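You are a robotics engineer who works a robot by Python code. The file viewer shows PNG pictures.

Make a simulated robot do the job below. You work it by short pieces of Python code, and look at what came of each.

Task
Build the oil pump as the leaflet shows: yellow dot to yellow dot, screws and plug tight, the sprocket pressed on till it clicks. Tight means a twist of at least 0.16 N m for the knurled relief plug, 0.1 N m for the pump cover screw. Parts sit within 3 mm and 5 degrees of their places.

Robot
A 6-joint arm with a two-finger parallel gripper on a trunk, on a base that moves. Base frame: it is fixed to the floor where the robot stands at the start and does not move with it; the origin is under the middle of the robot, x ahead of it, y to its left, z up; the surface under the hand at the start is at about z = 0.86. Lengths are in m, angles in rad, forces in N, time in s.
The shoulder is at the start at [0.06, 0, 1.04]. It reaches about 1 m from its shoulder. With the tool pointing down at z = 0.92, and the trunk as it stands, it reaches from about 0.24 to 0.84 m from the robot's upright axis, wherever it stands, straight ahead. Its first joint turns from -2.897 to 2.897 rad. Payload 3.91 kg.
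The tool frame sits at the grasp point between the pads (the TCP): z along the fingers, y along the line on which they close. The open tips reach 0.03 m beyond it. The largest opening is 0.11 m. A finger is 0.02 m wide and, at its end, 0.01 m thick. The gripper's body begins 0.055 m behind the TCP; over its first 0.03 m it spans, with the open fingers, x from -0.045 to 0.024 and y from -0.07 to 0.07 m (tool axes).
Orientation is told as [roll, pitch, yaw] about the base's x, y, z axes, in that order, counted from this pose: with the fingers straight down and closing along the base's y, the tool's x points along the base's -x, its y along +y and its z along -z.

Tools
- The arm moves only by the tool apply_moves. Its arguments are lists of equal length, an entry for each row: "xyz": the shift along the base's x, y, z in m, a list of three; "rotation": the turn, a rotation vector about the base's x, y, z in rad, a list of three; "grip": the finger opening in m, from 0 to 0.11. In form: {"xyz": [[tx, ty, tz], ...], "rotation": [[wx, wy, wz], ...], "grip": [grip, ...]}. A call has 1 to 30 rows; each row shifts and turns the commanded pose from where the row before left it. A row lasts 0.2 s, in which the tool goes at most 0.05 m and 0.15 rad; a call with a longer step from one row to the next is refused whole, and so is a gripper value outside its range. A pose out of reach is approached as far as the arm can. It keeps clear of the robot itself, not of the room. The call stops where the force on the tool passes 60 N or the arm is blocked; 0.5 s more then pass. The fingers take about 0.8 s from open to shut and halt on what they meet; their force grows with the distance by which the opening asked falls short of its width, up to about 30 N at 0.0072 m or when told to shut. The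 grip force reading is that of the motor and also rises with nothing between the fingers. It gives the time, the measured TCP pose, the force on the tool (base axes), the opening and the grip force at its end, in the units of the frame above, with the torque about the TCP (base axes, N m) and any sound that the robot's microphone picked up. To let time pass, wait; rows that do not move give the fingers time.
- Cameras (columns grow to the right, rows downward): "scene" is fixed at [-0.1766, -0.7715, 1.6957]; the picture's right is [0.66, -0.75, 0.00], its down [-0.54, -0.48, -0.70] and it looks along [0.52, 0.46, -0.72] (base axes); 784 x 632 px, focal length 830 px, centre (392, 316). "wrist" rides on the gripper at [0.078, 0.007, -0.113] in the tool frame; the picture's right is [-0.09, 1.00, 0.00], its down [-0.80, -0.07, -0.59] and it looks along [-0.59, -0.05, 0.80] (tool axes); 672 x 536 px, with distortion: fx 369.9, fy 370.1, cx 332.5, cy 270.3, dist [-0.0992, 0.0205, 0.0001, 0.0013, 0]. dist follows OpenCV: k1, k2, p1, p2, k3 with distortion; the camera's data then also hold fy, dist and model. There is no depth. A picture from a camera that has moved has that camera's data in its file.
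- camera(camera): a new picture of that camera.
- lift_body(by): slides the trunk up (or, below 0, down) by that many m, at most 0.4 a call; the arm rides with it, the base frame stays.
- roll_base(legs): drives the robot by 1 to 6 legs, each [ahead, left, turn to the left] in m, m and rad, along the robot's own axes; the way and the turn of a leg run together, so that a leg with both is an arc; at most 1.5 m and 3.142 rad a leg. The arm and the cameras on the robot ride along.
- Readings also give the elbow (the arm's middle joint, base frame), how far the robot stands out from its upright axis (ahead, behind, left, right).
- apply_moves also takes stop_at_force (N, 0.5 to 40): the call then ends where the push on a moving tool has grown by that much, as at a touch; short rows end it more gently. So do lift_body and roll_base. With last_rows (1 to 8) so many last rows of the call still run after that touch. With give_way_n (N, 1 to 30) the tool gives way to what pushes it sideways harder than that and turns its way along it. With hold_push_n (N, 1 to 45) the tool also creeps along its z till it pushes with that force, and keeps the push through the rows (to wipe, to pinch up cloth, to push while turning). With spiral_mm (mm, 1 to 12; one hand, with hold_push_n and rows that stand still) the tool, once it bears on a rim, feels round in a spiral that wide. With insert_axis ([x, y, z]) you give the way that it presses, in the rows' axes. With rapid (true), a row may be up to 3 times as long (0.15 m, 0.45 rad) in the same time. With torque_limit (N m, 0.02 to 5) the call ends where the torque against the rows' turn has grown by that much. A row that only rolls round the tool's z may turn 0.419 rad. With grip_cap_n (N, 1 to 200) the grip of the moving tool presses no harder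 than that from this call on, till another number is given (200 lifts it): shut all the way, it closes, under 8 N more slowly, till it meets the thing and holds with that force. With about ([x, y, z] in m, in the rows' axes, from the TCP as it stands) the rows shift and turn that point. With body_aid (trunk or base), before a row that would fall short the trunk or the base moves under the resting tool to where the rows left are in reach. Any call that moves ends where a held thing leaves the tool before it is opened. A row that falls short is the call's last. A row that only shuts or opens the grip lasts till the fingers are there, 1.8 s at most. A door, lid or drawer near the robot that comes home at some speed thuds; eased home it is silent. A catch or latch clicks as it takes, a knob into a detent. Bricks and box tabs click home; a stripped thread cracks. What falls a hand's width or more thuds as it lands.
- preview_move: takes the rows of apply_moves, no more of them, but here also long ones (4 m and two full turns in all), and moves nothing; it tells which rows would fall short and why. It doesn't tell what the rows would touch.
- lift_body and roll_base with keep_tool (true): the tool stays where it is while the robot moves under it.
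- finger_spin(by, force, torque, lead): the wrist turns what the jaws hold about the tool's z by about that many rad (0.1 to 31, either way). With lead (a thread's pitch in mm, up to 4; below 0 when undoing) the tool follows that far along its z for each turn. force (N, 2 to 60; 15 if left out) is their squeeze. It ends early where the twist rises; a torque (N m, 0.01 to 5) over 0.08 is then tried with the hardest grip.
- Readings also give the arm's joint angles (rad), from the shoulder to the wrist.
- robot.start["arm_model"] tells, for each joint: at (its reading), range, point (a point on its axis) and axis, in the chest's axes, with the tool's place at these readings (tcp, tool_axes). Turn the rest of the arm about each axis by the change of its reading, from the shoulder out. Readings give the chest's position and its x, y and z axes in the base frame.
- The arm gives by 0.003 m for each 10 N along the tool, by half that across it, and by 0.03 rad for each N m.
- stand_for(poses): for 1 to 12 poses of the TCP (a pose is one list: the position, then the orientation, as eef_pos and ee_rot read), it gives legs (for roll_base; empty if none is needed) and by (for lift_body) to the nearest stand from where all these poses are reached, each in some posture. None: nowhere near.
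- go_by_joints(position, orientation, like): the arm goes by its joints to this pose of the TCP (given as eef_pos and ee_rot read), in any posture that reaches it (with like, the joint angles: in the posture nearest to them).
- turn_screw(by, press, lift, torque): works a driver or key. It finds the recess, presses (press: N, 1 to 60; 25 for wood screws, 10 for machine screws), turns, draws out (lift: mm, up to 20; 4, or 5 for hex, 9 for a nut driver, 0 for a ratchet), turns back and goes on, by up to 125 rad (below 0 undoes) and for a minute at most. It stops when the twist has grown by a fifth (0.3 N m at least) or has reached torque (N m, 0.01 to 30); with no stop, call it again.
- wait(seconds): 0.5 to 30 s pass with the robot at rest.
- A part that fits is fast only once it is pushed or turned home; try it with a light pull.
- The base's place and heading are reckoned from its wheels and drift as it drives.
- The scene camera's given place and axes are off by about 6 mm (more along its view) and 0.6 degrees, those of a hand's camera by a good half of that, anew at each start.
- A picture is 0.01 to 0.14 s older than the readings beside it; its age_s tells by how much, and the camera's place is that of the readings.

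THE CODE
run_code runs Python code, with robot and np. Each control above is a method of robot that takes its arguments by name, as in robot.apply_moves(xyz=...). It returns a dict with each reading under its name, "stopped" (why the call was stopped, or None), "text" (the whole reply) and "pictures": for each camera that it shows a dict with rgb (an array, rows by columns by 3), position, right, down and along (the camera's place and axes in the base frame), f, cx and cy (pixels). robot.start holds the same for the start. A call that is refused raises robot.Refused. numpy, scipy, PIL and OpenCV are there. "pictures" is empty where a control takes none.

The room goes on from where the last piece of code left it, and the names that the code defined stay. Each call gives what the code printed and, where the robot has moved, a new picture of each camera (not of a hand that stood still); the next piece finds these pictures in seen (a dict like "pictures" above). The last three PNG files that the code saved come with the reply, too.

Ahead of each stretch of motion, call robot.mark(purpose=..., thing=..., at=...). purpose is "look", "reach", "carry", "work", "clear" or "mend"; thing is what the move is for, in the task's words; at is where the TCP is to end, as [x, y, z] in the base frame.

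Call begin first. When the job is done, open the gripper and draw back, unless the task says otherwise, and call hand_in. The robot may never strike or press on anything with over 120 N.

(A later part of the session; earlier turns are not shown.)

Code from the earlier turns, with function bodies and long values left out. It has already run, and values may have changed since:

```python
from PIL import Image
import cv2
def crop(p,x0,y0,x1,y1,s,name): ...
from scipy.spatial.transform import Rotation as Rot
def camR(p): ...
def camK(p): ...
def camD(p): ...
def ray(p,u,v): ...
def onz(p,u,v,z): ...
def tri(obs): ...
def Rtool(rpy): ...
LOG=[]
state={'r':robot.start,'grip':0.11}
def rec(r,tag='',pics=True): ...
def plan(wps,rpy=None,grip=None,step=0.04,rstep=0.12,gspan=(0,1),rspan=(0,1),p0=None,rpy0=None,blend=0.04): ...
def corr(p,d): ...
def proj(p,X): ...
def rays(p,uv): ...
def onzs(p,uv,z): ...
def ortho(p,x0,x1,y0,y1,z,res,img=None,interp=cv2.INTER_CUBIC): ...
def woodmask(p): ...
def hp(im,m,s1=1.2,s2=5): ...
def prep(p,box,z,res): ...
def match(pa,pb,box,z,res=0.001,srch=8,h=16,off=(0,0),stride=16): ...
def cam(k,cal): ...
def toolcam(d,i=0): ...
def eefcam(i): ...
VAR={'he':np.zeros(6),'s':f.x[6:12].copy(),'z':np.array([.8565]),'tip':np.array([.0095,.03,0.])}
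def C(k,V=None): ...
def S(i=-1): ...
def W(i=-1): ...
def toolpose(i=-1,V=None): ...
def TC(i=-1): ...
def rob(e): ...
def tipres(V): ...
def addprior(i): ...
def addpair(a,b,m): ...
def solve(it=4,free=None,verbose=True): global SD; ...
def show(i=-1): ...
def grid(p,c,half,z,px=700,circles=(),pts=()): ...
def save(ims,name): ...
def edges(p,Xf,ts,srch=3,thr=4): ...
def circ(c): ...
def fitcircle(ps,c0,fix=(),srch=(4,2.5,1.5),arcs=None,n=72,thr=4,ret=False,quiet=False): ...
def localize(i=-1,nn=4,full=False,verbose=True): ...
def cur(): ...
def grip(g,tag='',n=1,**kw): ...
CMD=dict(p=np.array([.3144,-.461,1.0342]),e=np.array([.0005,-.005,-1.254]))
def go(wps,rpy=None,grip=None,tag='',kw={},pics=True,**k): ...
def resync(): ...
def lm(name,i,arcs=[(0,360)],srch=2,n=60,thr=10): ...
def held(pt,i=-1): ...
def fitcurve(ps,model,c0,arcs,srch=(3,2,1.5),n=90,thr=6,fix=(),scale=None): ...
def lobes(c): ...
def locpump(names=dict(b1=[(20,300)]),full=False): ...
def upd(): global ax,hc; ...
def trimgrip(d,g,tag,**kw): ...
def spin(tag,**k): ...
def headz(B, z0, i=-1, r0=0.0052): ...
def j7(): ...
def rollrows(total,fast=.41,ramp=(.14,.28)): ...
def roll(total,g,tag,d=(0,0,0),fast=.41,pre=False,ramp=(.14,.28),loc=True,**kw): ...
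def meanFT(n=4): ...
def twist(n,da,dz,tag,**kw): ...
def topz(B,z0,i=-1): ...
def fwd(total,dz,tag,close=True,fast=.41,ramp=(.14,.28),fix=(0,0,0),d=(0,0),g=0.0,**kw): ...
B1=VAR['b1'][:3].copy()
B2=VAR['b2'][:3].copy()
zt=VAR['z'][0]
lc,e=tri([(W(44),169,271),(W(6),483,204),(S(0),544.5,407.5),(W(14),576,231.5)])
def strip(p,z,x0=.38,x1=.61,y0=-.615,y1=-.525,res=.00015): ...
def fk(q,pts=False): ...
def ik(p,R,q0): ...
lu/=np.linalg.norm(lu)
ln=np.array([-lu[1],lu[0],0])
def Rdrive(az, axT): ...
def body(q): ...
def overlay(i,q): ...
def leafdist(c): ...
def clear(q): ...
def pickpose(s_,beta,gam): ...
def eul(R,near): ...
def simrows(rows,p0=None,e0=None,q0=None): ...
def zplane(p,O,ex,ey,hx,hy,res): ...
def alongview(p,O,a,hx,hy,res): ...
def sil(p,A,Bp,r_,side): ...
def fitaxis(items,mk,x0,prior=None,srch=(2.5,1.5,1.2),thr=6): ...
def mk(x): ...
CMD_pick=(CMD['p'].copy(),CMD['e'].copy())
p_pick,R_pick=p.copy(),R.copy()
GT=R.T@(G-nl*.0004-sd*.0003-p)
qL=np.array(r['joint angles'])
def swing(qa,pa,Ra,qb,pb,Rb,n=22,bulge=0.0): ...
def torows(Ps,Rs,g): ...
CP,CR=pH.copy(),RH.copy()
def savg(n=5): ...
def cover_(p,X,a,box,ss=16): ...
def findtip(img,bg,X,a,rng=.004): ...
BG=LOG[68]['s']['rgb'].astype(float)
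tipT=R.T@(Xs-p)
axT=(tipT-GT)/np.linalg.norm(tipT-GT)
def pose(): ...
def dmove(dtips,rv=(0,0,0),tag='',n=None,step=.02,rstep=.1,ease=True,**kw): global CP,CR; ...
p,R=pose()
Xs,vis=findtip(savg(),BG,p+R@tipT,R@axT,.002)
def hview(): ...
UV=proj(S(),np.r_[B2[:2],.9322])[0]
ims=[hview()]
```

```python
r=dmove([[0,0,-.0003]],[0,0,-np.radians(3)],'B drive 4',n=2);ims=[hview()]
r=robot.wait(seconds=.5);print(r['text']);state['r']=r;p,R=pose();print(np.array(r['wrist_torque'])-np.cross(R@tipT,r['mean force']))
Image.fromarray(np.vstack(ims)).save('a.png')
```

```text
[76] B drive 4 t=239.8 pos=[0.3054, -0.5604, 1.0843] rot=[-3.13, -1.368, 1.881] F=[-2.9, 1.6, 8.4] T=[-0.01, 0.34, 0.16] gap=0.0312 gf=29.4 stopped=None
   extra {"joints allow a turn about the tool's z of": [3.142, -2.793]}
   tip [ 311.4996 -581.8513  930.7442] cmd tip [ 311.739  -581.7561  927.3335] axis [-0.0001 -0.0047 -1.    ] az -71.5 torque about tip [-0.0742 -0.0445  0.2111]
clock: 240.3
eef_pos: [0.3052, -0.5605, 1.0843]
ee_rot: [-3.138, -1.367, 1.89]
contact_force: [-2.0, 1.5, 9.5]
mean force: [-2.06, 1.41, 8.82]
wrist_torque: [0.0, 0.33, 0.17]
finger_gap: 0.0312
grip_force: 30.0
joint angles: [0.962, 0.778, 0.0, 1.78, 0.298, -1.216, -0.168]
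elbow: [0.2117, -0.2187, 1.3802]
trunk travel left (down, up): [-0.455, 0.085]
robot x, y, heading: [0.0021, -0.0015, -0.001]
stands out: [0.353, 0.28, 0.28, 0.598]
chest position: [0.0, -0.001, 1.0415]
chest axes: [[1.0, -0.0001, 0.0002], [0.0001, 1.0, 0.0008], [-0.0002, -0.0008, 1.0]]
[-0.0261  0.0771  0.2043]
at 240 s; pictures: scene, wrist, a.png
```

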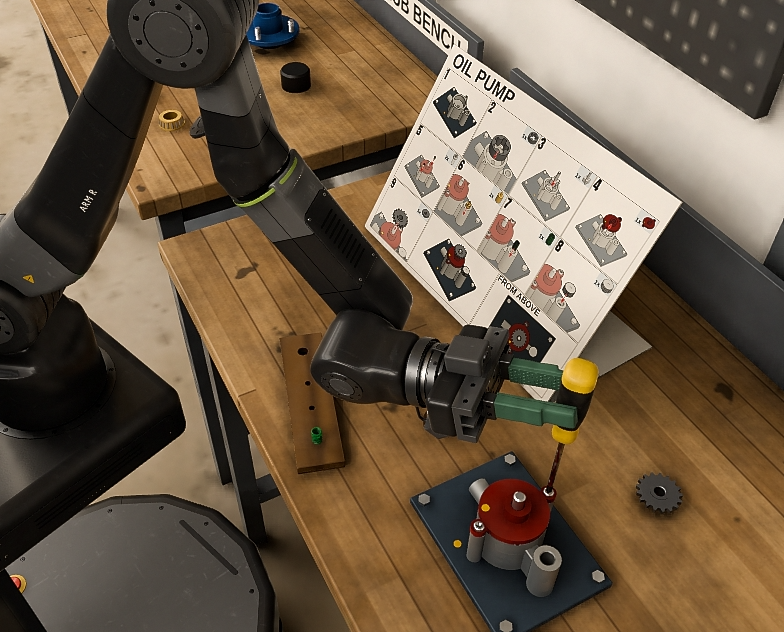

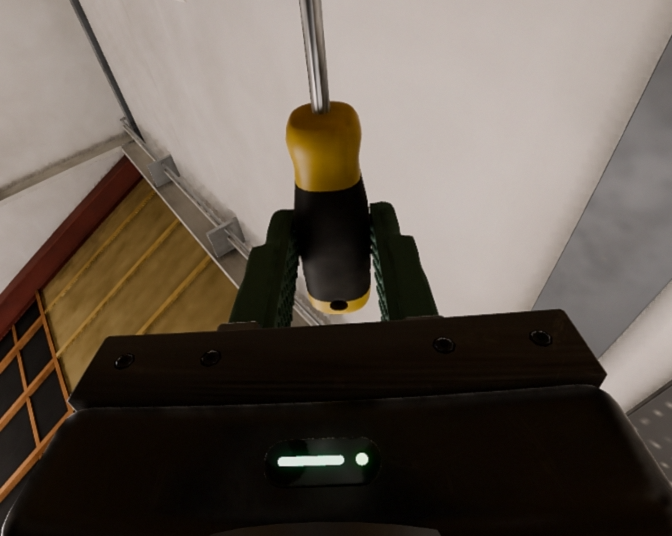

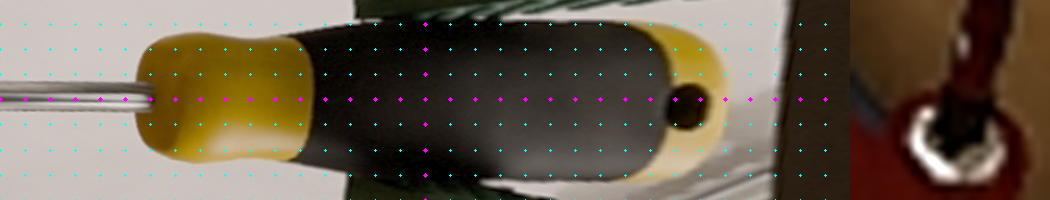

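```python
def dpath(wps,rv,tag,rspan=(.2,.8),step=.025,blend=.02,**kw):
    global CP,CR
    T0=CP+CR@tipT;rows=plan(wps,None,None,p0=T0,rpy0=np.zeros(3),step=step,blend=blend)
    Ts=T0+np.r_[[np.zeros(3)],np.cumsum(rows['xyz'],0)];u=np.r_[0,np.cumsum(np.linalg.norm(rows['xyz'],axis=1))];u=np.clip((u/u[-1]-rspan[0])/(rspan[1]-rspan[0]),0,1)
    Rs=[Rot.from_rotvec(np.array(rv)*t).as_matrix()@CR for t in u];Ps=[T-R_@tipT for T,R_ in zip(Ts,Rs)]
    r=robot.apply_moves(**torows(Ps,Rs,0.0),**kw);rec(r,tag);LOG[-1]['nomatch']=True;p,R=pose()
    CP,CR=(p,R) if r['stopped'] else (Ps[-1],Rs[-1])
    print('   tip',(p+R@tipT)*1000,'cmd tip',(CP+CR@tipT)*1000,'axis',R@axT,'az %.1f'%np.degrees(np.arctan2(R[1,2],R[0,2])));return r
T0=CP+CR@tipT;TA=np.r_[B1[:2]-[.0011,.0007],.9365]
robot.mark(purpose='carry',thing='screwdriver',at=(np.r_[TA[:2],.931]-Rdrive(np.radians(-44),axT)@tipT).tolist())
r=dpath([np.r_[T0[:2],.98],np.r_[TA[:2],.98],TA],[0,0,np.radians(28)],'driver over A')
p,R=pose();Xs,vis=findtip(savg(),BG,p+R@tipT,R@axT);Image.fromarray(vis).save('a.png');print((Xs-B1)*1000)
UV=proj(S(),np.r_[B1[:2],.9322])[0];crop(savg(),455,495,505,545,16,'b.png')
```

```text
[77] driver over A t=242.6 pos=[0.2134, -0.5373, 1.09] rot=[3.111, -1.369, 2.407] F=[0.1, 0.0, -1.4] T=[0.03, 0.01, -0.01] gap=0.0312 gf=29.8 stopped=None
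   extra {"joints allow a turn about the tool's z of": [2.618, -3.142]}
   tip [ 230.1436 -552.063   937.1096] cmd tip [ 230.0169 -551.4695  936.5   ] axis [ 0.0071  0.0017 -1.    ] az -43.9
tip seen [ 230.7436 -552.463   937.1096] minus model [ 0.6 -0.4]
[-0.3734 -1.6935 16.0449]
at 243 s; pictures: scene, wrist, a.png, b.png
```

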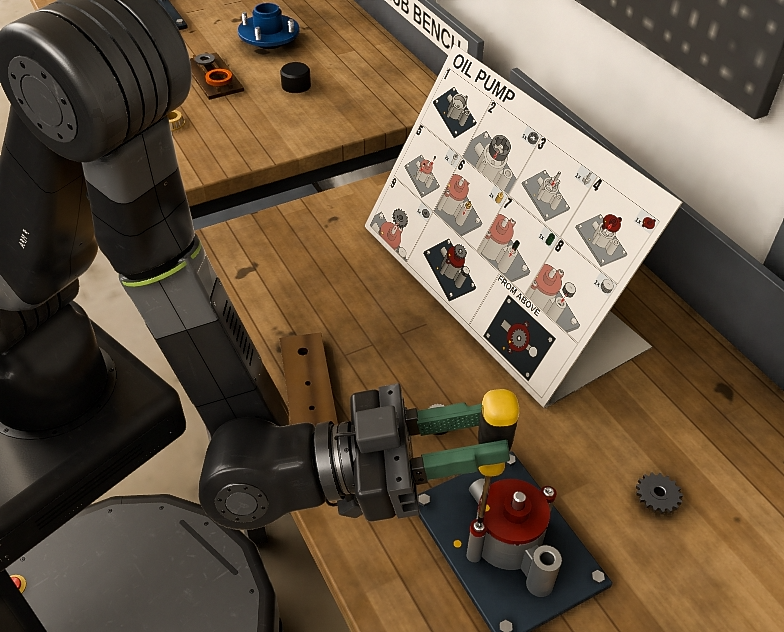

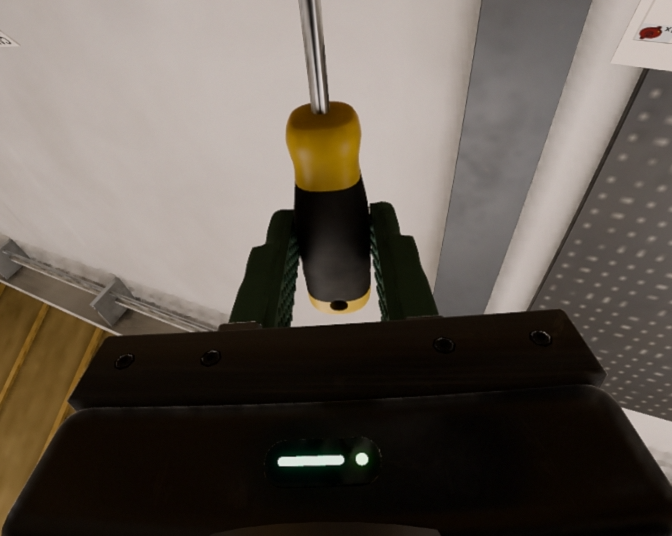

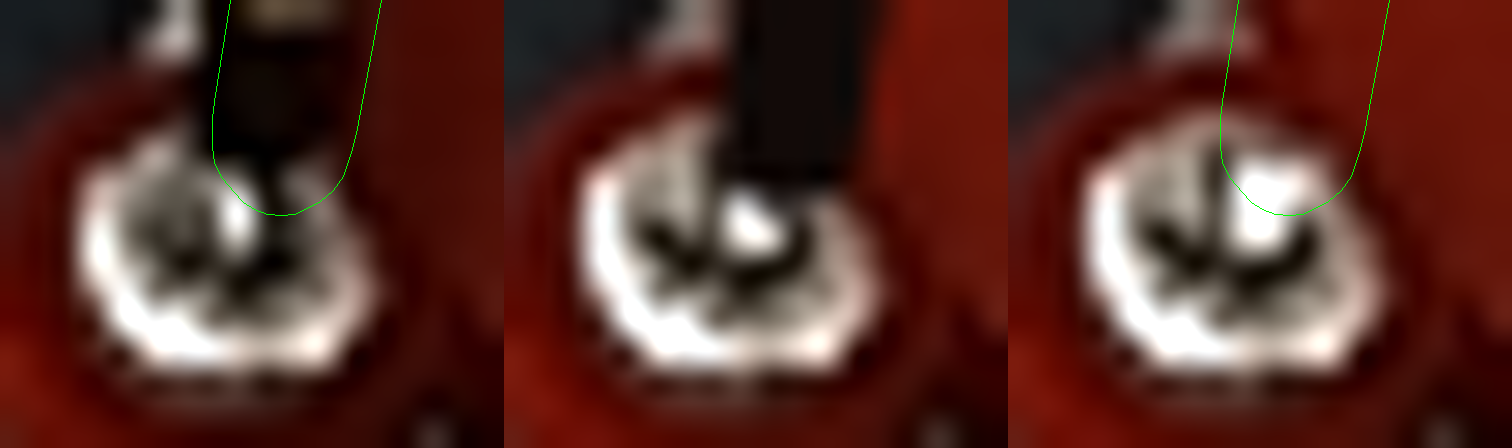

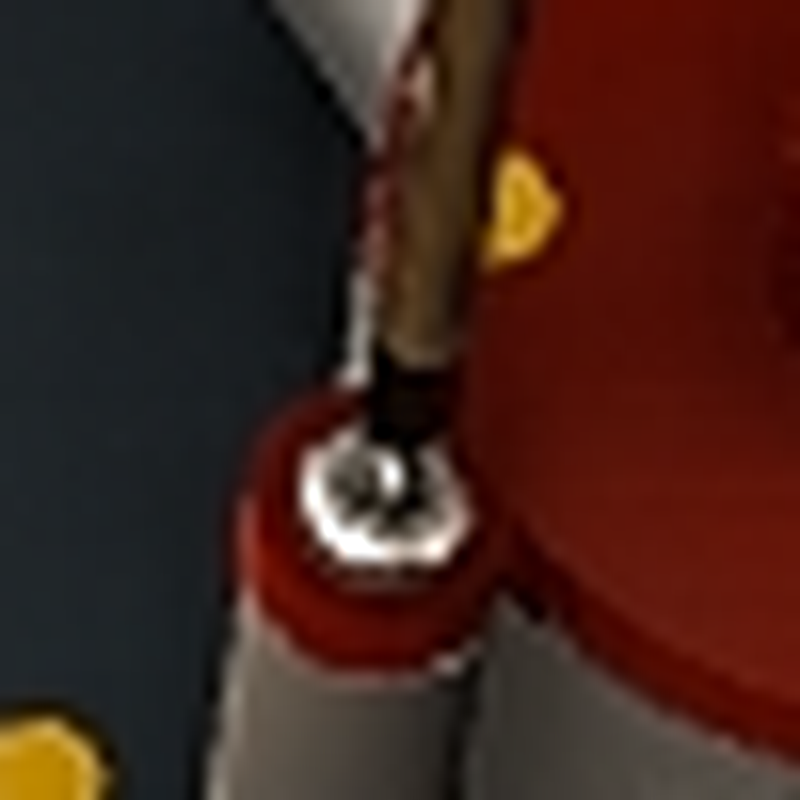

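```python
robot.mark(purpose='work',thing='pump cover screw',at=(np.r_[TA[:2],.931]-CR@tipT).tolist())
r=dmove([[0,.0005,-.0015],[0,.0005,-.010]],tag='driver into A',step=.0015,ease=False,stop_at_force=5);ims=[hview()]
p,R=pose();X=p+R@tipT
if X[2]<.9322 and np.linalg.norm(X[:2]-TA[:2])<.0013:
    r=dmove([[0,0,-.0028]],[0,0,-np.radians(4)],'A press',n=3);ims.append(hview())
    r=dmove([[0,0,-.0005]],[0,0,-np.radians(9)],'A drive 1',n=3);ims.append(hview())
Image.fromarray(np.vstack(ims)).save('a.png')
```

```text
[78] driver into A t=244.5 pos=[0.2135, -0.5364, 1.0842] rot=[3.121, -1.37, 2.394] F=[-0.9, -0.7, -0.1] T=[-0.05, 0.08, -0.01] gap=0.0312 gf=29.9 stopped=stopped in row 7: the force on the tool changed by as much as was asked; the commanded pose now lies on the row's line, as far along as the tool got
   extra {"joints allow a turn about the tool's z of": [2.618, -3.142], 'stopped in row 7': "the force on the tool changed by as much as was asked; the commanded pose now lies on the row's line, as far along as the tool got"}
   tip [ 230.1655 -550.6857  931.0201] cmd tip [ 230.1655 -550.6857  931.0201] axis [ 0.0044  0.0007 -1.    ] az -44.0 torque about tip [ 0.0557 -0.0595  0.0151]
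[79] A press t=245.5 pos=[0.215, -0.5356, 1.0843] rot=[3.128, -1.365, 2.322] F=[-1.4, -1.4, 6.0] T=[-0.19, 0.16, 0.0] gap=0.0312 gf=30.2 stopped=None
   extra {"joints allow a turn about the tool's z of": [2.793, -3.142]}
   tip [ 230.709  -552.1707  931.1391] cmd tip [ 230.1655 -550.6857  928.2201] axis [ 0.0075 -0.0037 -1.    ] az -47.8 torque about tip [0.1247 0.0419 0.0459]
[80] A drive 1 t=246.4 pos=[0.2186, -0.5331, 1.0836] rot=[3.131, -1.369, 2.169] F=[-0.8, 1.7, 7.9] T=[-0.02, 0.17, 0.26] gap=0.0312 gf=30.3 stopped=None
   extra {"joints allow a turn about the tool's z of": [2.793, -2.967]}
   tip [ 230.2549 -552.2351  930.1978] cmd tip [ 230.1655 -550.6857  927.7201] axis [ 0.0034 -0.0022 -1.    ] az -56.3 torque about tip [-0.1339  0.1489  0.253 ]
at 246 s; pictures: scene, wrist, a.png
```

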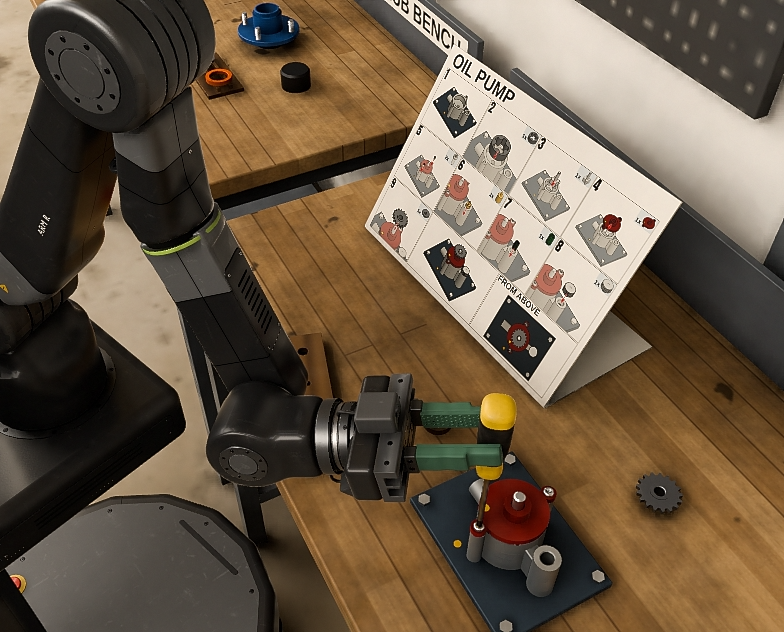

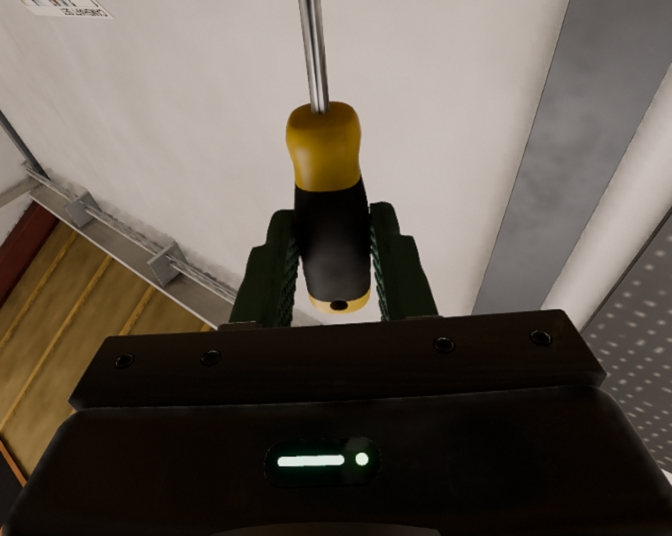

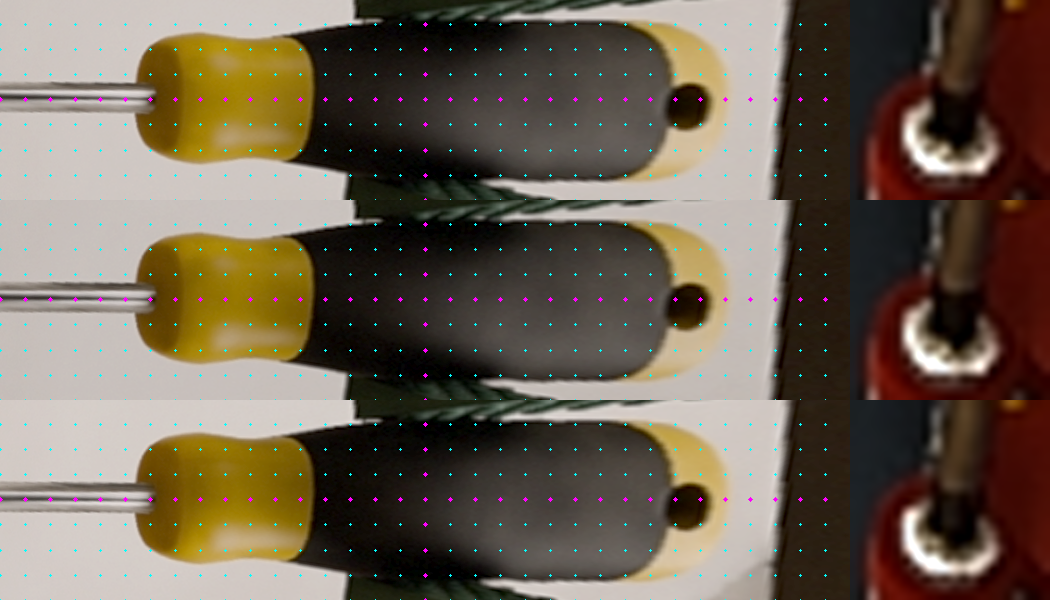

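```python
r=robot.wait(seconds=.5);state['r']=r;p,R=pose();print(r['mean force'],np.array(r['wrist_torque'])-np.cross(R@tipT,r['mean force']),[k for k in r if 'sound' in k or 'heard' in k])
pU=CP+[0,0,.05];qU,e=ik(pU,CR,r['joint angles']);RL=Rtool(CMD_pick[1]);pL2=np.array([.45,-.578,1.11]);qL2,e=ik(pL2,RL,qL)
Ps,Rs,Q=swing(qU,pU,CR,qL2,pL2,RL,n=23,bulge=.02)
Ps=[CP,CP+[0,0,.008],CP+[0,0,.028]]+Ps;Rs=[CR]*3+Rs
rows=torows(Ps,Rs,0.0)
for a,b,q,w in zip(Ps[4:],Rs[4:],Q[1:],rows['rotation'][3:]): print(q,'tip',a+b@tipT,round(np.linalg.norm(w),3),round(clear(q)*1000),'lowest %.3f'%min(c[2]-r_ for c,r_ in body(q)))
print(robot.preview_move(**rows)['text'])
```

```text
[-1.86, 0.71, 8.84] [ 0.0851 -0.0713  0.2654] []
[ 1.2548  0.6068  0.      1.9936 -0.2697 -1.2193  0.127 ] tip [ 0.23   -0.5491  0.9779] 0.034 308 lowest 0.997
[ 1.2299  0.574   0.      1.9811 -0.2493 -1.1139  0.0945] tip [ 0.2298 -0.5459  0.9788] 0.066 304 lowest 1.005
[ 1.1991  0.537   0.      1.9601 -0.2238 -0.9822  0.0539] tip [ 0.23   -0.5417  0.9808] 0.08 297 lowest 1.015
[ 1.169   0.5047  0.      1.9334 -0.1983 -0.8505  0.0133] tip [ 0.2307 -0.5374  0.9835] 0.078 290 lowest 1.026
[ 1.1402  0.4776  0.      1.9013 -0.1728 -0.7188 -0.0274] tip [ 0.2318 -0.5329  0.987 ] 0.077 284 lowest 1.037
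[ 1.1131  0.456   0.      1.8639 -0.1473 -0.5871 -0.068 ] tip [ 0.2334 -0.5283  0.991 ] 0.076 278 lowest 1.048
[ 1.0881  0.44    0.      1.8213 -0.1219 -0.4554 -0.1086] tip [ 0.2354 -0.5237  0.9956] 0.076 271 lowest 1.059
[ 1.0654  0.4299  0.      1.7735 -0.0964 -0.3237 -0.1492] tip [ 0.2377 -0.5191  1.0006] 0.077 265 lowest 1.070
[ 1.0452  0.4259  0.      1.7208 -0.0709 -0.1921 -0.1898] tip [ 0.2404 -0.5146  1.0061] 0.078 259 lowest 1.082
[ 1.0276  0.428   0.      1.6632 -0.0454 -0.0604 -0.2304] tip [ 0.2434 -0.5105  1.0119] 0.079 252 lowest 1.093
[ 1.0127  0.4363  0.      1.6007 -0.0199  0.0713 -0.271 ] tip [ 0.2467 -0.5067  1.0181] 0.081 244 lowest 1.105
[ 1.0005  0.4506  0.      1.5335  0.0055  0.203  -0.3116] tip [ 0.2503 -0.5036  1.0246] 0.083 235 lowest 1.116
[ 0.9908  0.4711  0.      1.4617  0.031   0.3347 -0.3523] tip [ 0.2541 -0.5012  1.0313] 0.085 226 lowest 1.127
[ 0.9833  0.4974  0.      1.3854  0.0565  0.4664 -0.3929] tip [ 0.2581 -0.4998  1.0381] 0.087 217 lowest 1.137
[ 0.9778  0.5295  0.      1.3044  0.082   0.5981 -0.4335] tip [ 0.2624 -0.4995  1.0448] 0.089 208 lowest 1.147
[ 0.9741  0.5672  0.      1.219   0.1075  0.7298 -0.4741] tip [ 0.267  -0.5005  1.0515] 0.091 199 lowest 1.154
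[ 0.9716  0.6102  0.      1.1288  0.1329  0.8615 -0.5147] tip [ 0.2718 -0.503   1.0578] 0.093 190 lowest 1.157
[ 0.97    0.6585  0.      1.0338  0.1584  0.9932 -0.5553] tip [ 0.2768 -0.507   1.0636] 0.095 181 lowest 1.159
[ 0.9689  0.7118  0.      0.9334  0.1839  1.1249 -0.5959] tip [ 0.2823 -0.5126  1.0688] 0.097 172 lowest 1.161
[ 0.9678  0.77    0.      0.8272  0.2094  1.2566 -0.6365] tip [ 0.2881 -0.5199  1.0731] 0.098 164 lowest 1.161
[ 0.9664  0.8333  0.      0.7141  0.2349  1.3883 -0.6772] tip [ 0.2944 -0.529   1.0764] 0.099 155 lowest 1.157
[ 0.9647  0.8875  0.      0.6178  0.2553  1.4936 -0.7097] tip [ 0.2999 -0.5374  1.0781] 0.08 148 lowest 1.152
[ 0.9636  0.9159  0.      0.5674  0.2654  1.5463 -0.7259] tip [ 0.3028 -0.542   1.0787] 0.04 145 lowest 1.150
every row is in reach
at 247 s; pictures: scene, wrist
```

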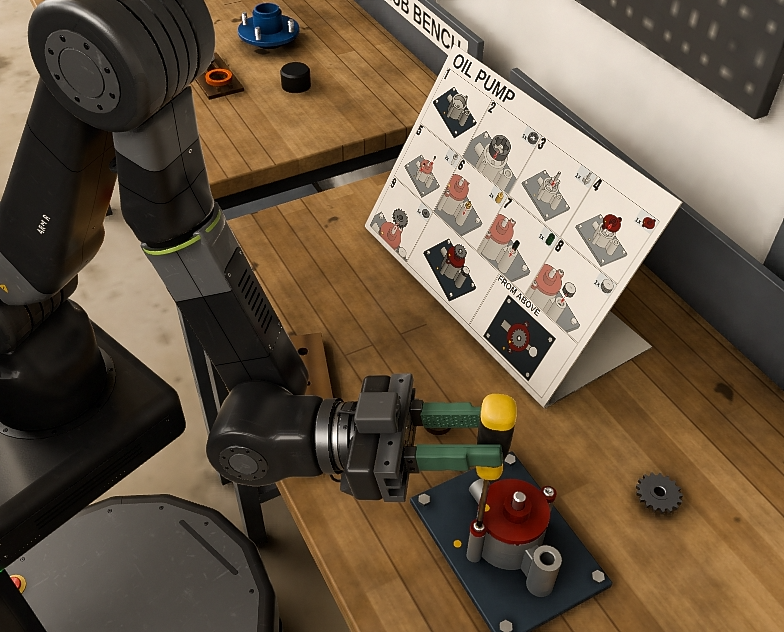

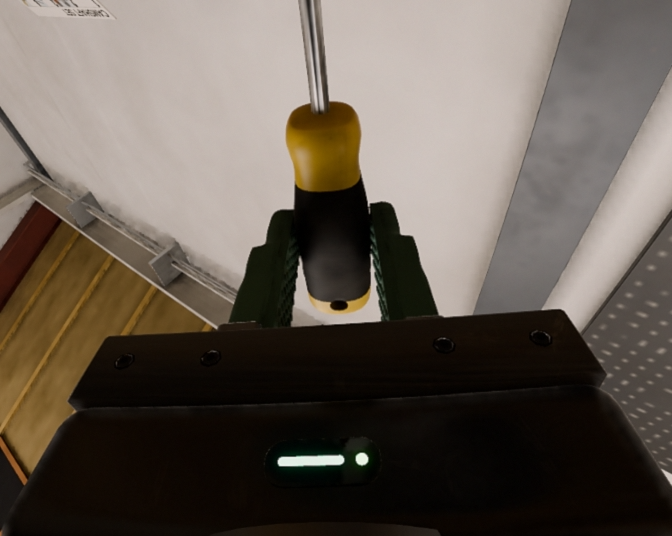

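```python
robot.mark(purpose='carry',thing='screwdriver',at=p_pick.tolist())
r=robot.apply_moves(**rows);rec(r,'driver level again');LOG[-1]['nomatch']=True;print(r['joint angles'])
assert not r['stopped'] and np.abs(np.array(r['joint angles'])-qL2).max()<.08
CMD['p'],CMD['e']=pL2.copy(),CMD_pick[1].copy()
p,R=pose();off=p-pL2;print(off,eul(R,0)-CMD['e'],eul(R_pick,0))
eP=CMD['e']+(eul(R_pick,0)-eul(R,0))*.7
wps=[p_pick-off*.5-R_pick[:,2]*.12,p_pick-off*.5-R_pick[:,2]*.005];o=simrows(plan(wps,eP,None,p0=CMD['p'],rpy0=CMD['e']))
r=go(wps,eP,None,'driver over bench',step=.035);localize();p,R=toolpose();print((p-p_pick)*1000)
```

```text
[81] driver level again t=253.2 pos=[0.4513, -0.578, 1.1098] rot=[0.129, -0.26, -0.247] F=[-0.7, 0.7, 0.0] T=[-0.04, -0.01, 0.0] gap=0.0312 gf=29.6 stopped=None
   extra {"joints allow a turn about the tool's z of": [3.665, -2.269]}
[0.963, 0.909, 0.0, 0.574, 0.267, 1.545, -0.724]
[ 0.0006  0.0002 -0.    ] [ 0.0036 -0.001  -0.0009] [ 0.1307 -0.2533 -0.2443]
rows 8 min clear mm 21 max ik err 0.0000 end q [ 0.8713  1.2145  0.      0.5618  0.2657  1.2442 -0.7138]
[82] driver over bench t=255.4 pos=[0.5339, -0.581, 0.9003] rot=[0.134, -0.256, -0.245] F=[-0.2, -0.7, -0.7] T=[-0.03, -0.05, 0.03] gap=0.0312 gf=29.9 stopped=None
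   extra {"joints allow a turn about the tool's z of": [3.665, -2.269]}
matches {'s': (18, 0.13), 66: (19, 0.14), 67: (19, 0.14), 65: (19, 0.28)}
view 82 tool [ 0.5336 -0.5815  0.9004] [ 0.1331 -0.2568 -0.2456] minus reading [ 0.0187 -0.3194  0.2331]
[-1.7871  0.0067  3.9408]
at 255 s; pictures: scene, wrist
```

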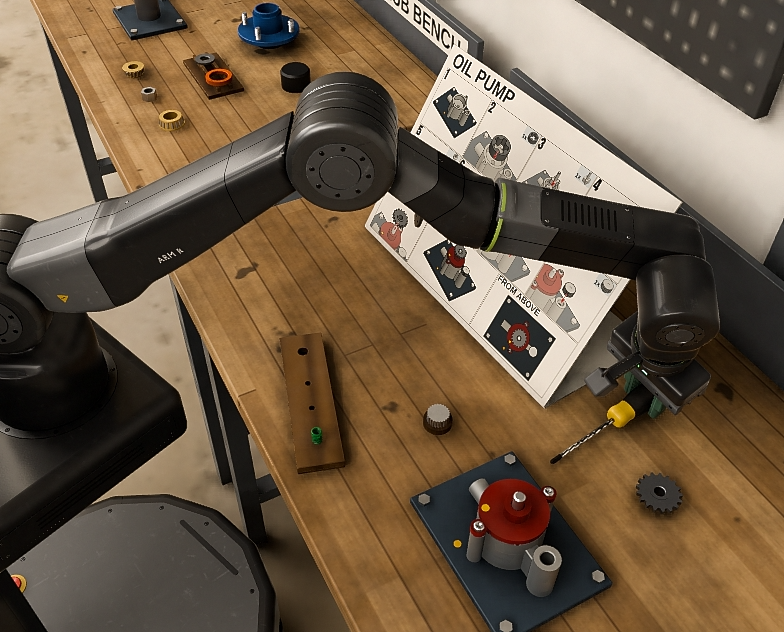

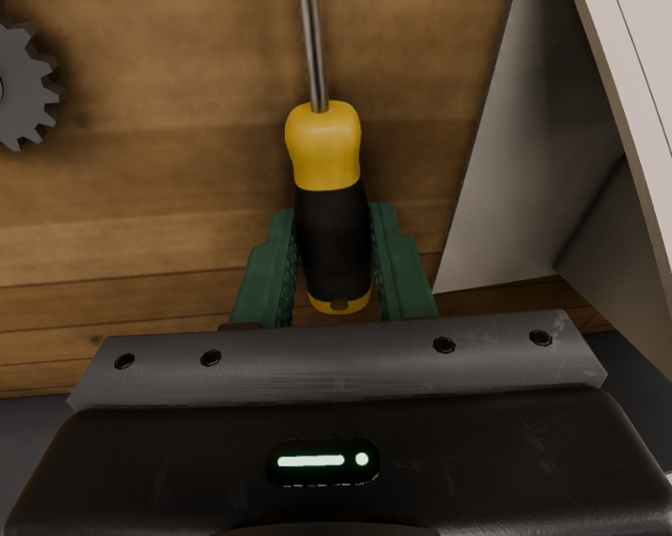

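```python
r=go([CMD['p']+[.0012,0,-.0042]],None,None,'driver down',step=.002,kw=dict(stop_at_force=5));localize(verbose=False);LOG[-1]['nomatch']=True
robot.mark(purpose='clear',thing='screwdriver',at=p_pick.tolist())
r=grip(0.042,'driver released',n=3);LOG[-1]['nomatch']=True;localize(verbose=False)
pis,e=tri([(W(0),291.8,294.3),(W(1),420.7,313)]);print('piston top',pis,e)
print(onz(W(0),293,285.5,zt),onz(W(1),418.3,302.5,zt))
ll,e=tri([(S(0),365,227),(W(0),267,217),(W(1),384.5,231.5)]);print('leaflet width',(ll-lc)@ln,'piston from edge',(pis-ll)@ln,'depth',(pis-ll)@lu)
o,d=ray(S(0),453.4,45.7);print('left top corner',o+d*((ll-o)@ln)/(d@ln))
save([alongview(W(i),np.r_[pis[:2],zt+.01],np.array([0,0,1.]),.025,.015,.00007) for i in (0,1)],'a.png')
save([cv2.resize(LOG[0]['w']['rgb'][290:360,30:130],None,fx=8,fy=8,interpolation=cv2.INTER_CUBIC),cv2.resize(LOG[68]['w']['rgb'][85:155,450:550],None,fx=8,fy=8,interpolation=cv2.INTER_CUBIC)],'b.png')
```

```text
[83] driver down t=256.4 pos=[0.5372, -0.5811, 0.8974] rot=[0.132, -0.256, -0.246] F=[-0.1, -0.8, -1.4] T=[-0.03, 0.01, -0.04] gap=0.0312 gf=30.0 stopped=None
   extra {"joints allow a turn about the tool's z of": [3.665, -2.269]}
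view 83 tool [ 0.5352 -0.5815  0.897 ] [ 0.1315 -0.2574 -0.2468] minus reading [-1.1188 -0.0809  0.1835]
[84] driver released t=257.6 pos=[0.5373, -0.5814, 0.8973] rot=[0.134, -0.255, -0.246] F=[1.0, 0.8, -0.5] T=[-0.02, 0.01, -0.02] gap=0.0422 gf=0.0 stopped=None
   extra {'mean force': [-0.18, 0.0, -0.09], "joints allow a turn about the tool's z of": [3.665, -2.269]}
view 84 tool [ 0.5354 -0.5817  0.8969] [ 0.1326 -0.2564 -0.2466] minus reading [-1.0896 -0.036   0.1733]
piston top [ 0.6673 -0.0677  0.8816] [array([ 0.0867, -0.21  ]), array([-0.0549,  0.2581])]
[ 0.6709 -0.0687  0.8592] [ 0.6715 -0.067   0.8592]
leaflet width 0.42005190561359484 piston from edge 0.04170824867556769 depth 0.09874079127139102
left top corner [ 0.7065 -0.1206  1.1208]
at 258 s; pictures: scene, wrist, a.png, b.png
```

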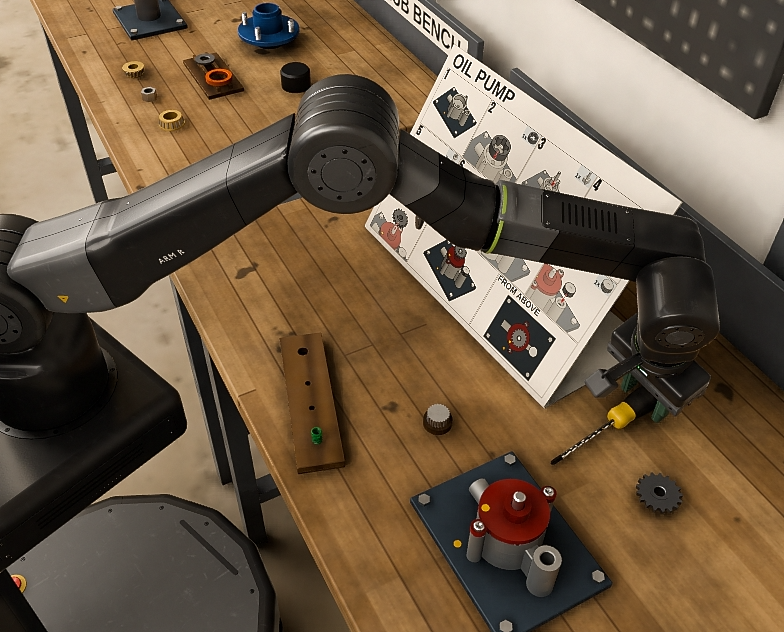

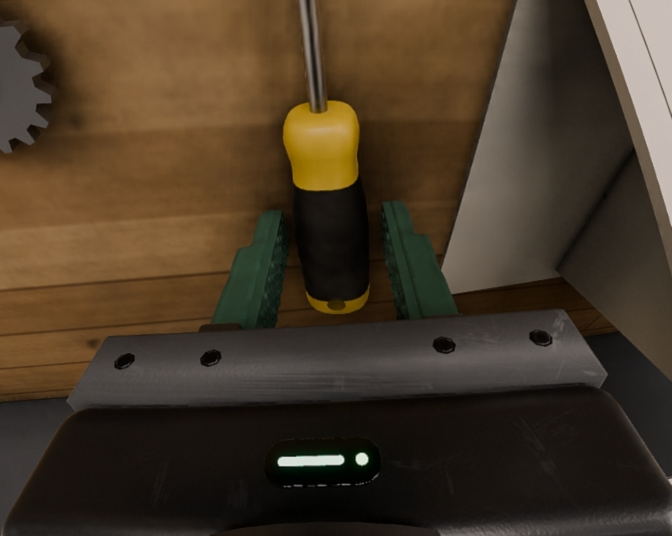

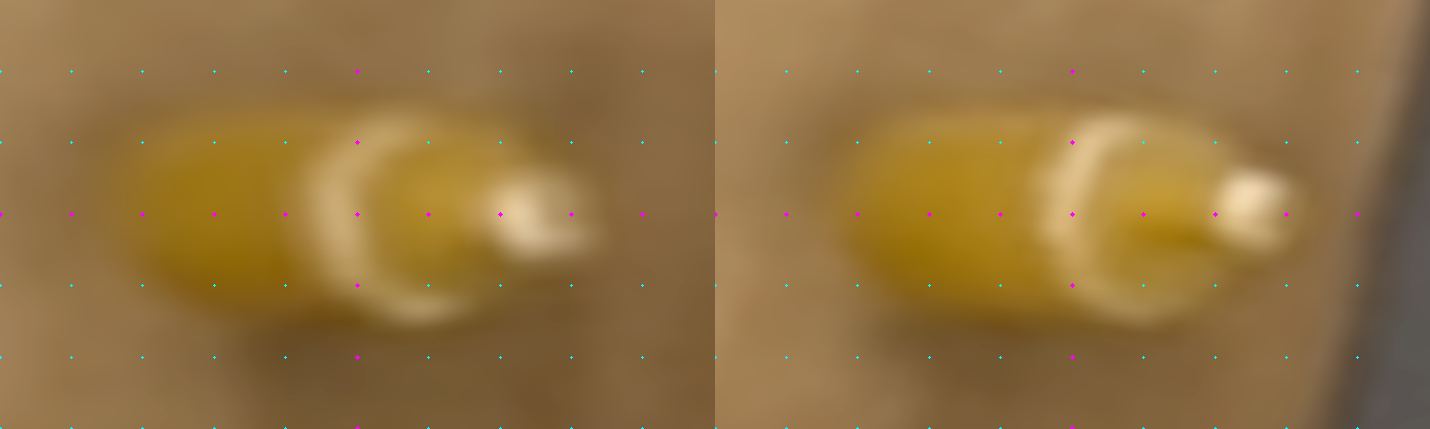

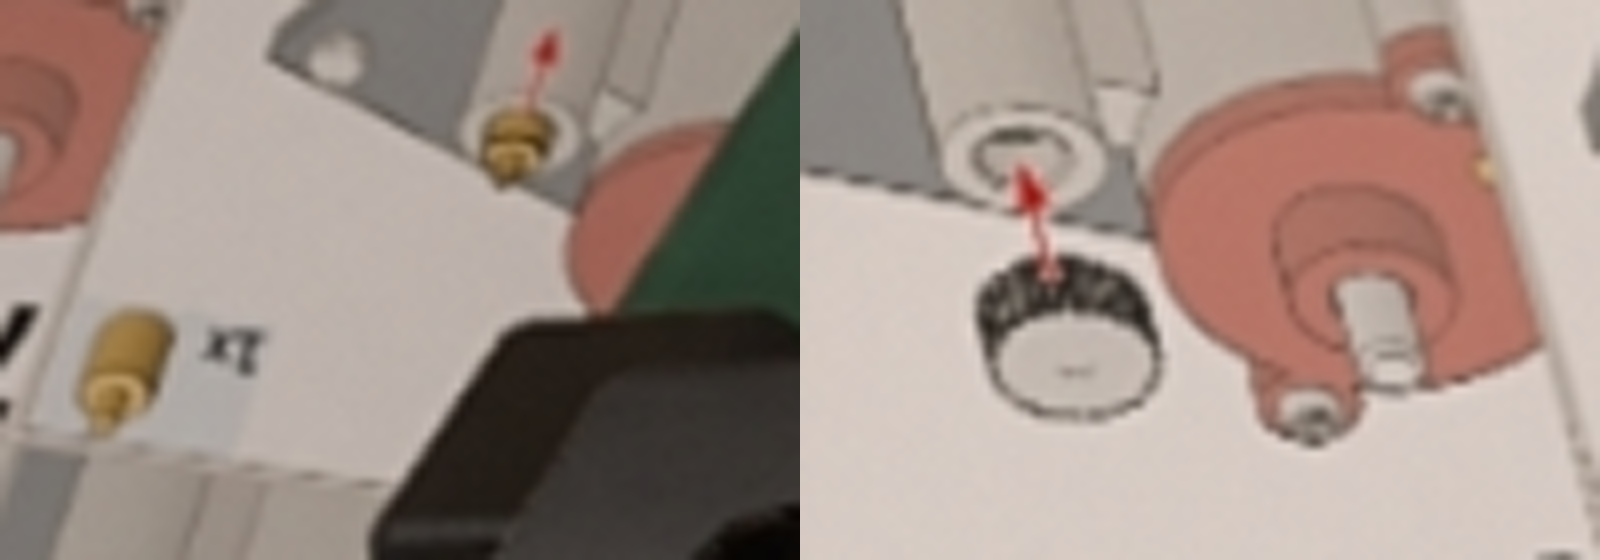

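```python
def body2(q):
    p,R=fk(q);return body(q)+[(p+R@[0,y,z],.013) for y in (-.02,.02) for z in (.02,0,-.02,-.04)]
def clear(q): return min(leafdist(c)-r_ for c,r_ in body2(q))
yawQ=np.arctan2(ln[1],ln[0])-np.pi
pin=np.r_[pis[:2],zt+.0195]
for th in (0,8,12,16):
    RQ=Rtool([0,-np.radians(th),yawQ]);pQ=pin-RQ[:,2]*.027;q,e=ik(pQ,RQ,[0,.9,0,1.2,0,1,1.8])
    print(th,RQ[:,2],q,[round(1000*clear(ik(pQ-RQ[:,2]*h,RQ,q)[0])) for h in (0,.02,.04,.06,.08,.12)])
eQ=np.array([0,-np.radians(14),yawQ]);RQ=Rtool(eQ);pQ=pin-RQ[:,2]*.027
p,R=toolpose();resync()
wps=[CMD['p']-R[:,2]*.13,[.42,-.47,1.06],[.54,-.02,1.04],pQ-RQ[:,2]*.11+ln*.012,pQ-RQ[:,2]*.04];kk=dict(rspan=(.2,.8),gspan=(.3,.8),step=.049,rstep=.145,blend=.08)
o=simrows(plan(wps,eQ,.024,p0=CMD['p'],rpy0=CMD['e'],**kk));print([round(x[3]*1000) for x in o])
```

```text
0 [ 0.  0. -1.] [ 0.004   0.9473  0.      1.1408 -0.0001  1.0542  1.8154] [-2, -11, -18, -15, -6, 14]
8 [-0.0342 -0.1349 -0.9903] [-0.0457  0.9634  0.      1.1439 -0.1516  1.0805  1.9396] [5, 2, 3, 7, 14, 30]
12 [-0.0512 -0.2015 -0.9781] [-0.069   0.9748  0.      1.143  -0.2234  1.1009  1.9975] [11, 11, 14, 19, 26, 43]
16 [-0.0678 -0.2672 -0.9613] [-0.0912  0.9883  0.      1.1405 -0.2921  1.1258  2.0519] [18, 20, 25, 31, 38, 56]
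rows 21 min clear mm 19 max ik err 0.0000 end q [-0.0953  0.9331  0.      1.1099 -0.2475  1.1938  2.0171]
[23, 28, 42, 39, 58, 83, 97, 98, 95, 92, 89, 86, 84, 82, 80, 72, 62, 58, 46, 27, 19]
at 258 s; pictures: none, as the robot has not moved
```

```python
robot.mark(purpose='reach',thing='relief piston',at=pQ.tolist())
kk['step']=.042
r=go(wps,eQ,.024,'above piston',**kk);localize();p,R=toolpose();print((p-CMD['p'])*1000)
crop(LOG[-1]['w'],280,140,390,250,8,'a.png')
```

```text
[85] above piston t=262.6 pos=[0.6712, -0.0512, 0.9426] rot=[-0.006, -0.245, -1.82] F=[0.7, 0.5, 0.7] T=[0.03, 0.0, -0.02] gap=0.0242 gf=0.0 stopped=None
   extra {"joints allow a turn about the tool's z of": [0.873, -4.887]}
matches {'s': (11, 0.11), 3: (5, 0.28), 2: (9, 0.45), 1: (8, 0.24), 0: (24, 0.4)}
view 85 tool [ 0.6712 -0.0515  0.9426] [-0.004  -0.2454 -1.8191] minus reading [-0.248  -0.5764 -0.1261]
[-0.1411  0.4666 -1.0887]
at 263 s; pictures: scene, wrist, a.png
```

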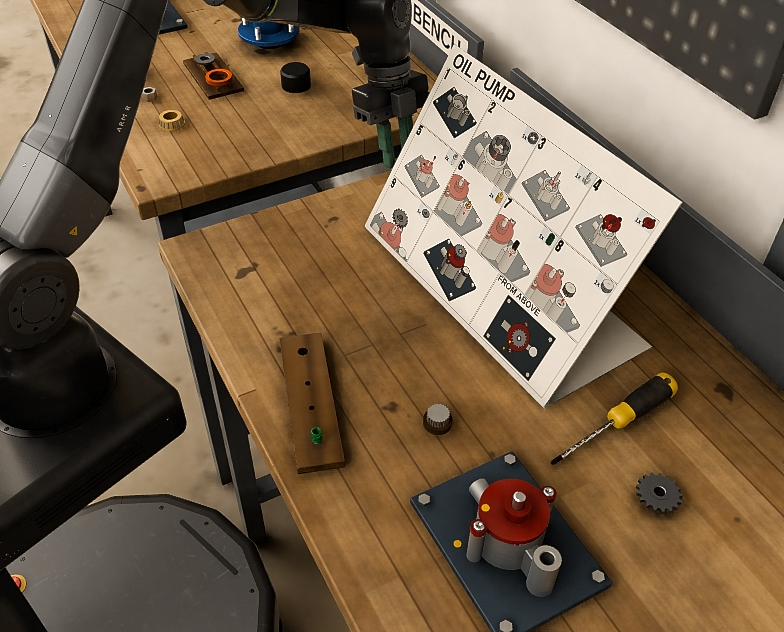

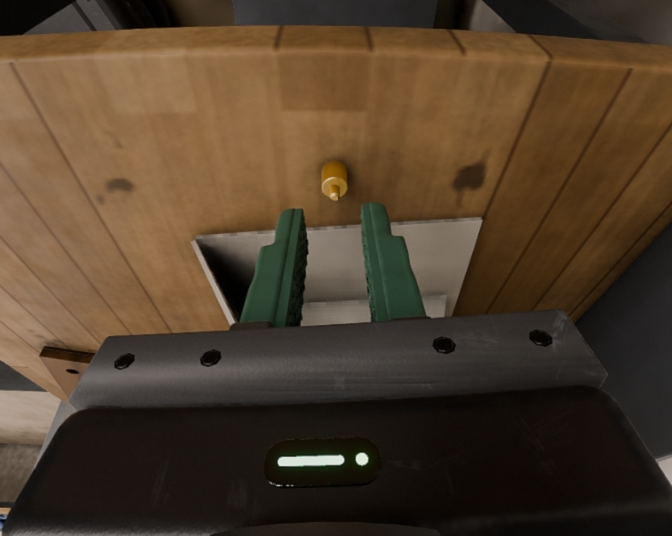

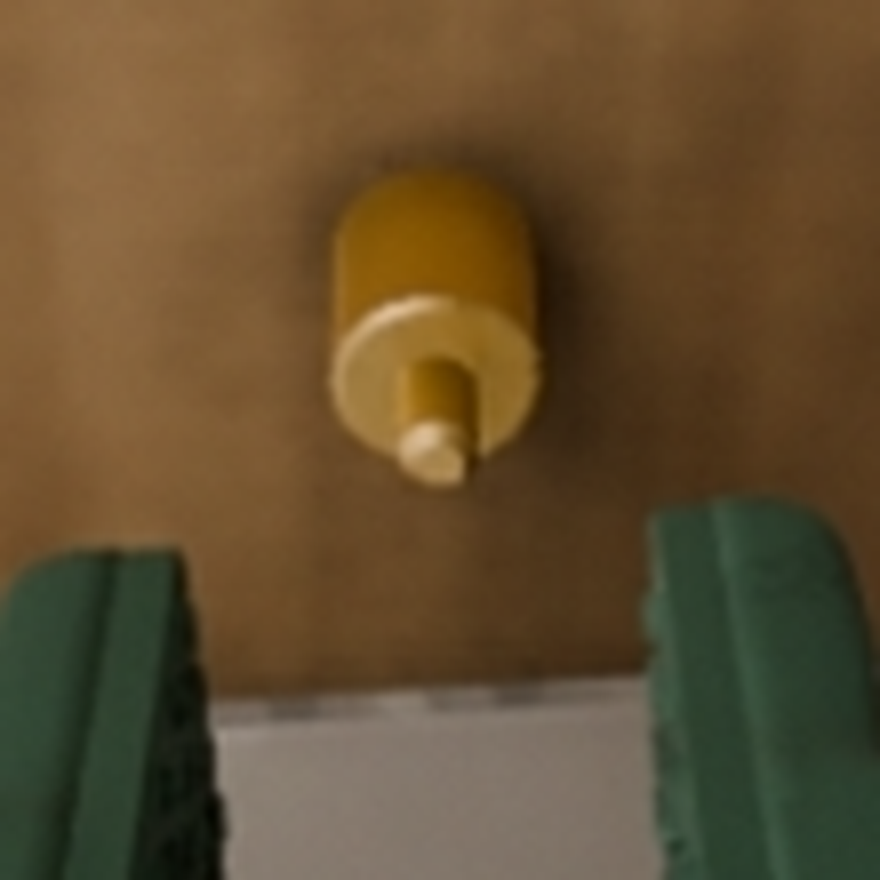

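```python
iP=len(LOG)-1
pt,e=tri([(W(),280+437/8,140+381/8),(W(0),292.2,290.5),(W(1),419.8,308.6)]);print(pt,e)
pc=fitcircle([W(),W(0),W(1)],np.r_[pt,.0067],srch=(2,1.5))
pc=fitcircle([W()],pc,fix=[2],srch=(2,1.5))
pp,e=tri([(W(),280+438/8,140+455/8),(W(0),291.8,294.3),(W(1),420.7,313)]);print(pp,e)
bo=fitcircle([W(34),W(35),W(46),W(44)],np.r_[VAR['rel'][:2],VAR['rel'][2]-.001,.007],srch=(2,1.2))
save([grid(W(),pc,.015,pc[2],500,[pc[[0,1,3]]]),grid(W(),pc,.015,zt+.0005,500,[pc[[0,1,3]]]),grid(W(34),bo,.015,bo[2],500,[bo[[0,1,3]]])],'a.png')
```

```text
[ 0.6674 -0.0676  0.8742] [array([-0.3513, -0.2195]), array([ 0.1928, -0.0068]), array([-0.3123,  0.2096])]
circle mm [667.28 -67.86 874.06   7.1 ] med res px 0.13 n 198
circle mm [667.28 -67.86 874.06   7.06] med res px 0.12 n 67
[ 0.6673 -0.0677  0.8818] [array([-0.2601, -0.2962]), array([ 0.023 , -0.1588]), array([-0.1001,  0.3333])]
circle mm [ 251.23 -621.96  924.15    7.17] med res px 0.07 n 280
at 263 s; pictures: a.png
```

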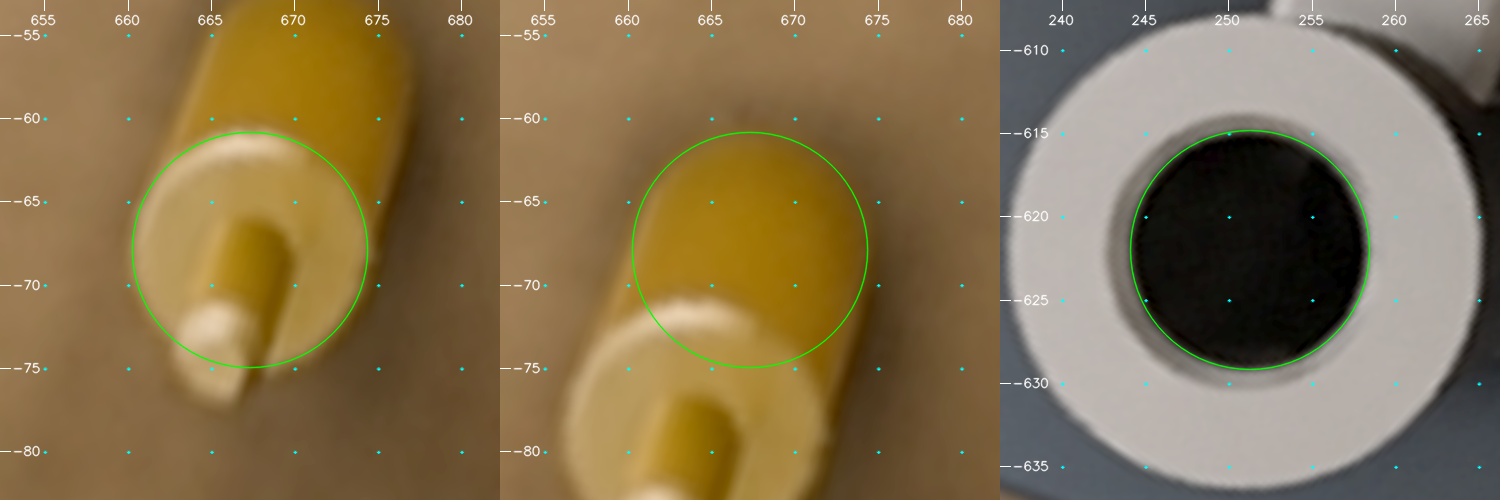

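```python
p,R=toolpose();off=p-CMD['p']
pQ=np.r_[pc[:2],.8764]-R[:,2]*.031
r=go([pQ-off*[.5,.5,0]],None,.016,'at piston',step=.018);localize();p,R=toolpose();print((p-pQ)*1000)
c=fitcircle([W()],pc,fix=[2,3],srch=(2,1.5));pQ=np.r_[c[:2],.8764]-R[:,2]*.031;d=pQ-p;print(d*1000,R.T@d*1000)
crop(LOG[-1]['w'],280,160,390,260,8,'a.png')
```

```text
[86] at piston t=264.6 pos=[0.6697, -0.0604, 0.9069] rot=[-0.006, -0.245, -1.818] F=[1.0, 0.4, 0.7] T=[0.04, 0.0, -0.01] gap=0.0174 gf=0.0 stopped=None
   extra {"joints allow a turn about the tool's z of": [0.873, -4.887]}
matches {85: (23, 0.32), 2: (5, 0.47), 1: (5, 0.47)}
view 86 tool [ 0.6695 -0.0606  0.9068] [-0.005  -0.2455 -1.8185] minus reading [-0.0922 -0.1317 -0.1385]
[0.2562 0.0359 0.3762]
circle mm [667.29 -68.02 874.06   7.06] med res px 0.24 n 58
[-0.2188 -0.1991 -0.377 ] [-0.1476 -0.1612  0.4265]
at 265 s; pictures: scene, wrist, a.png
```

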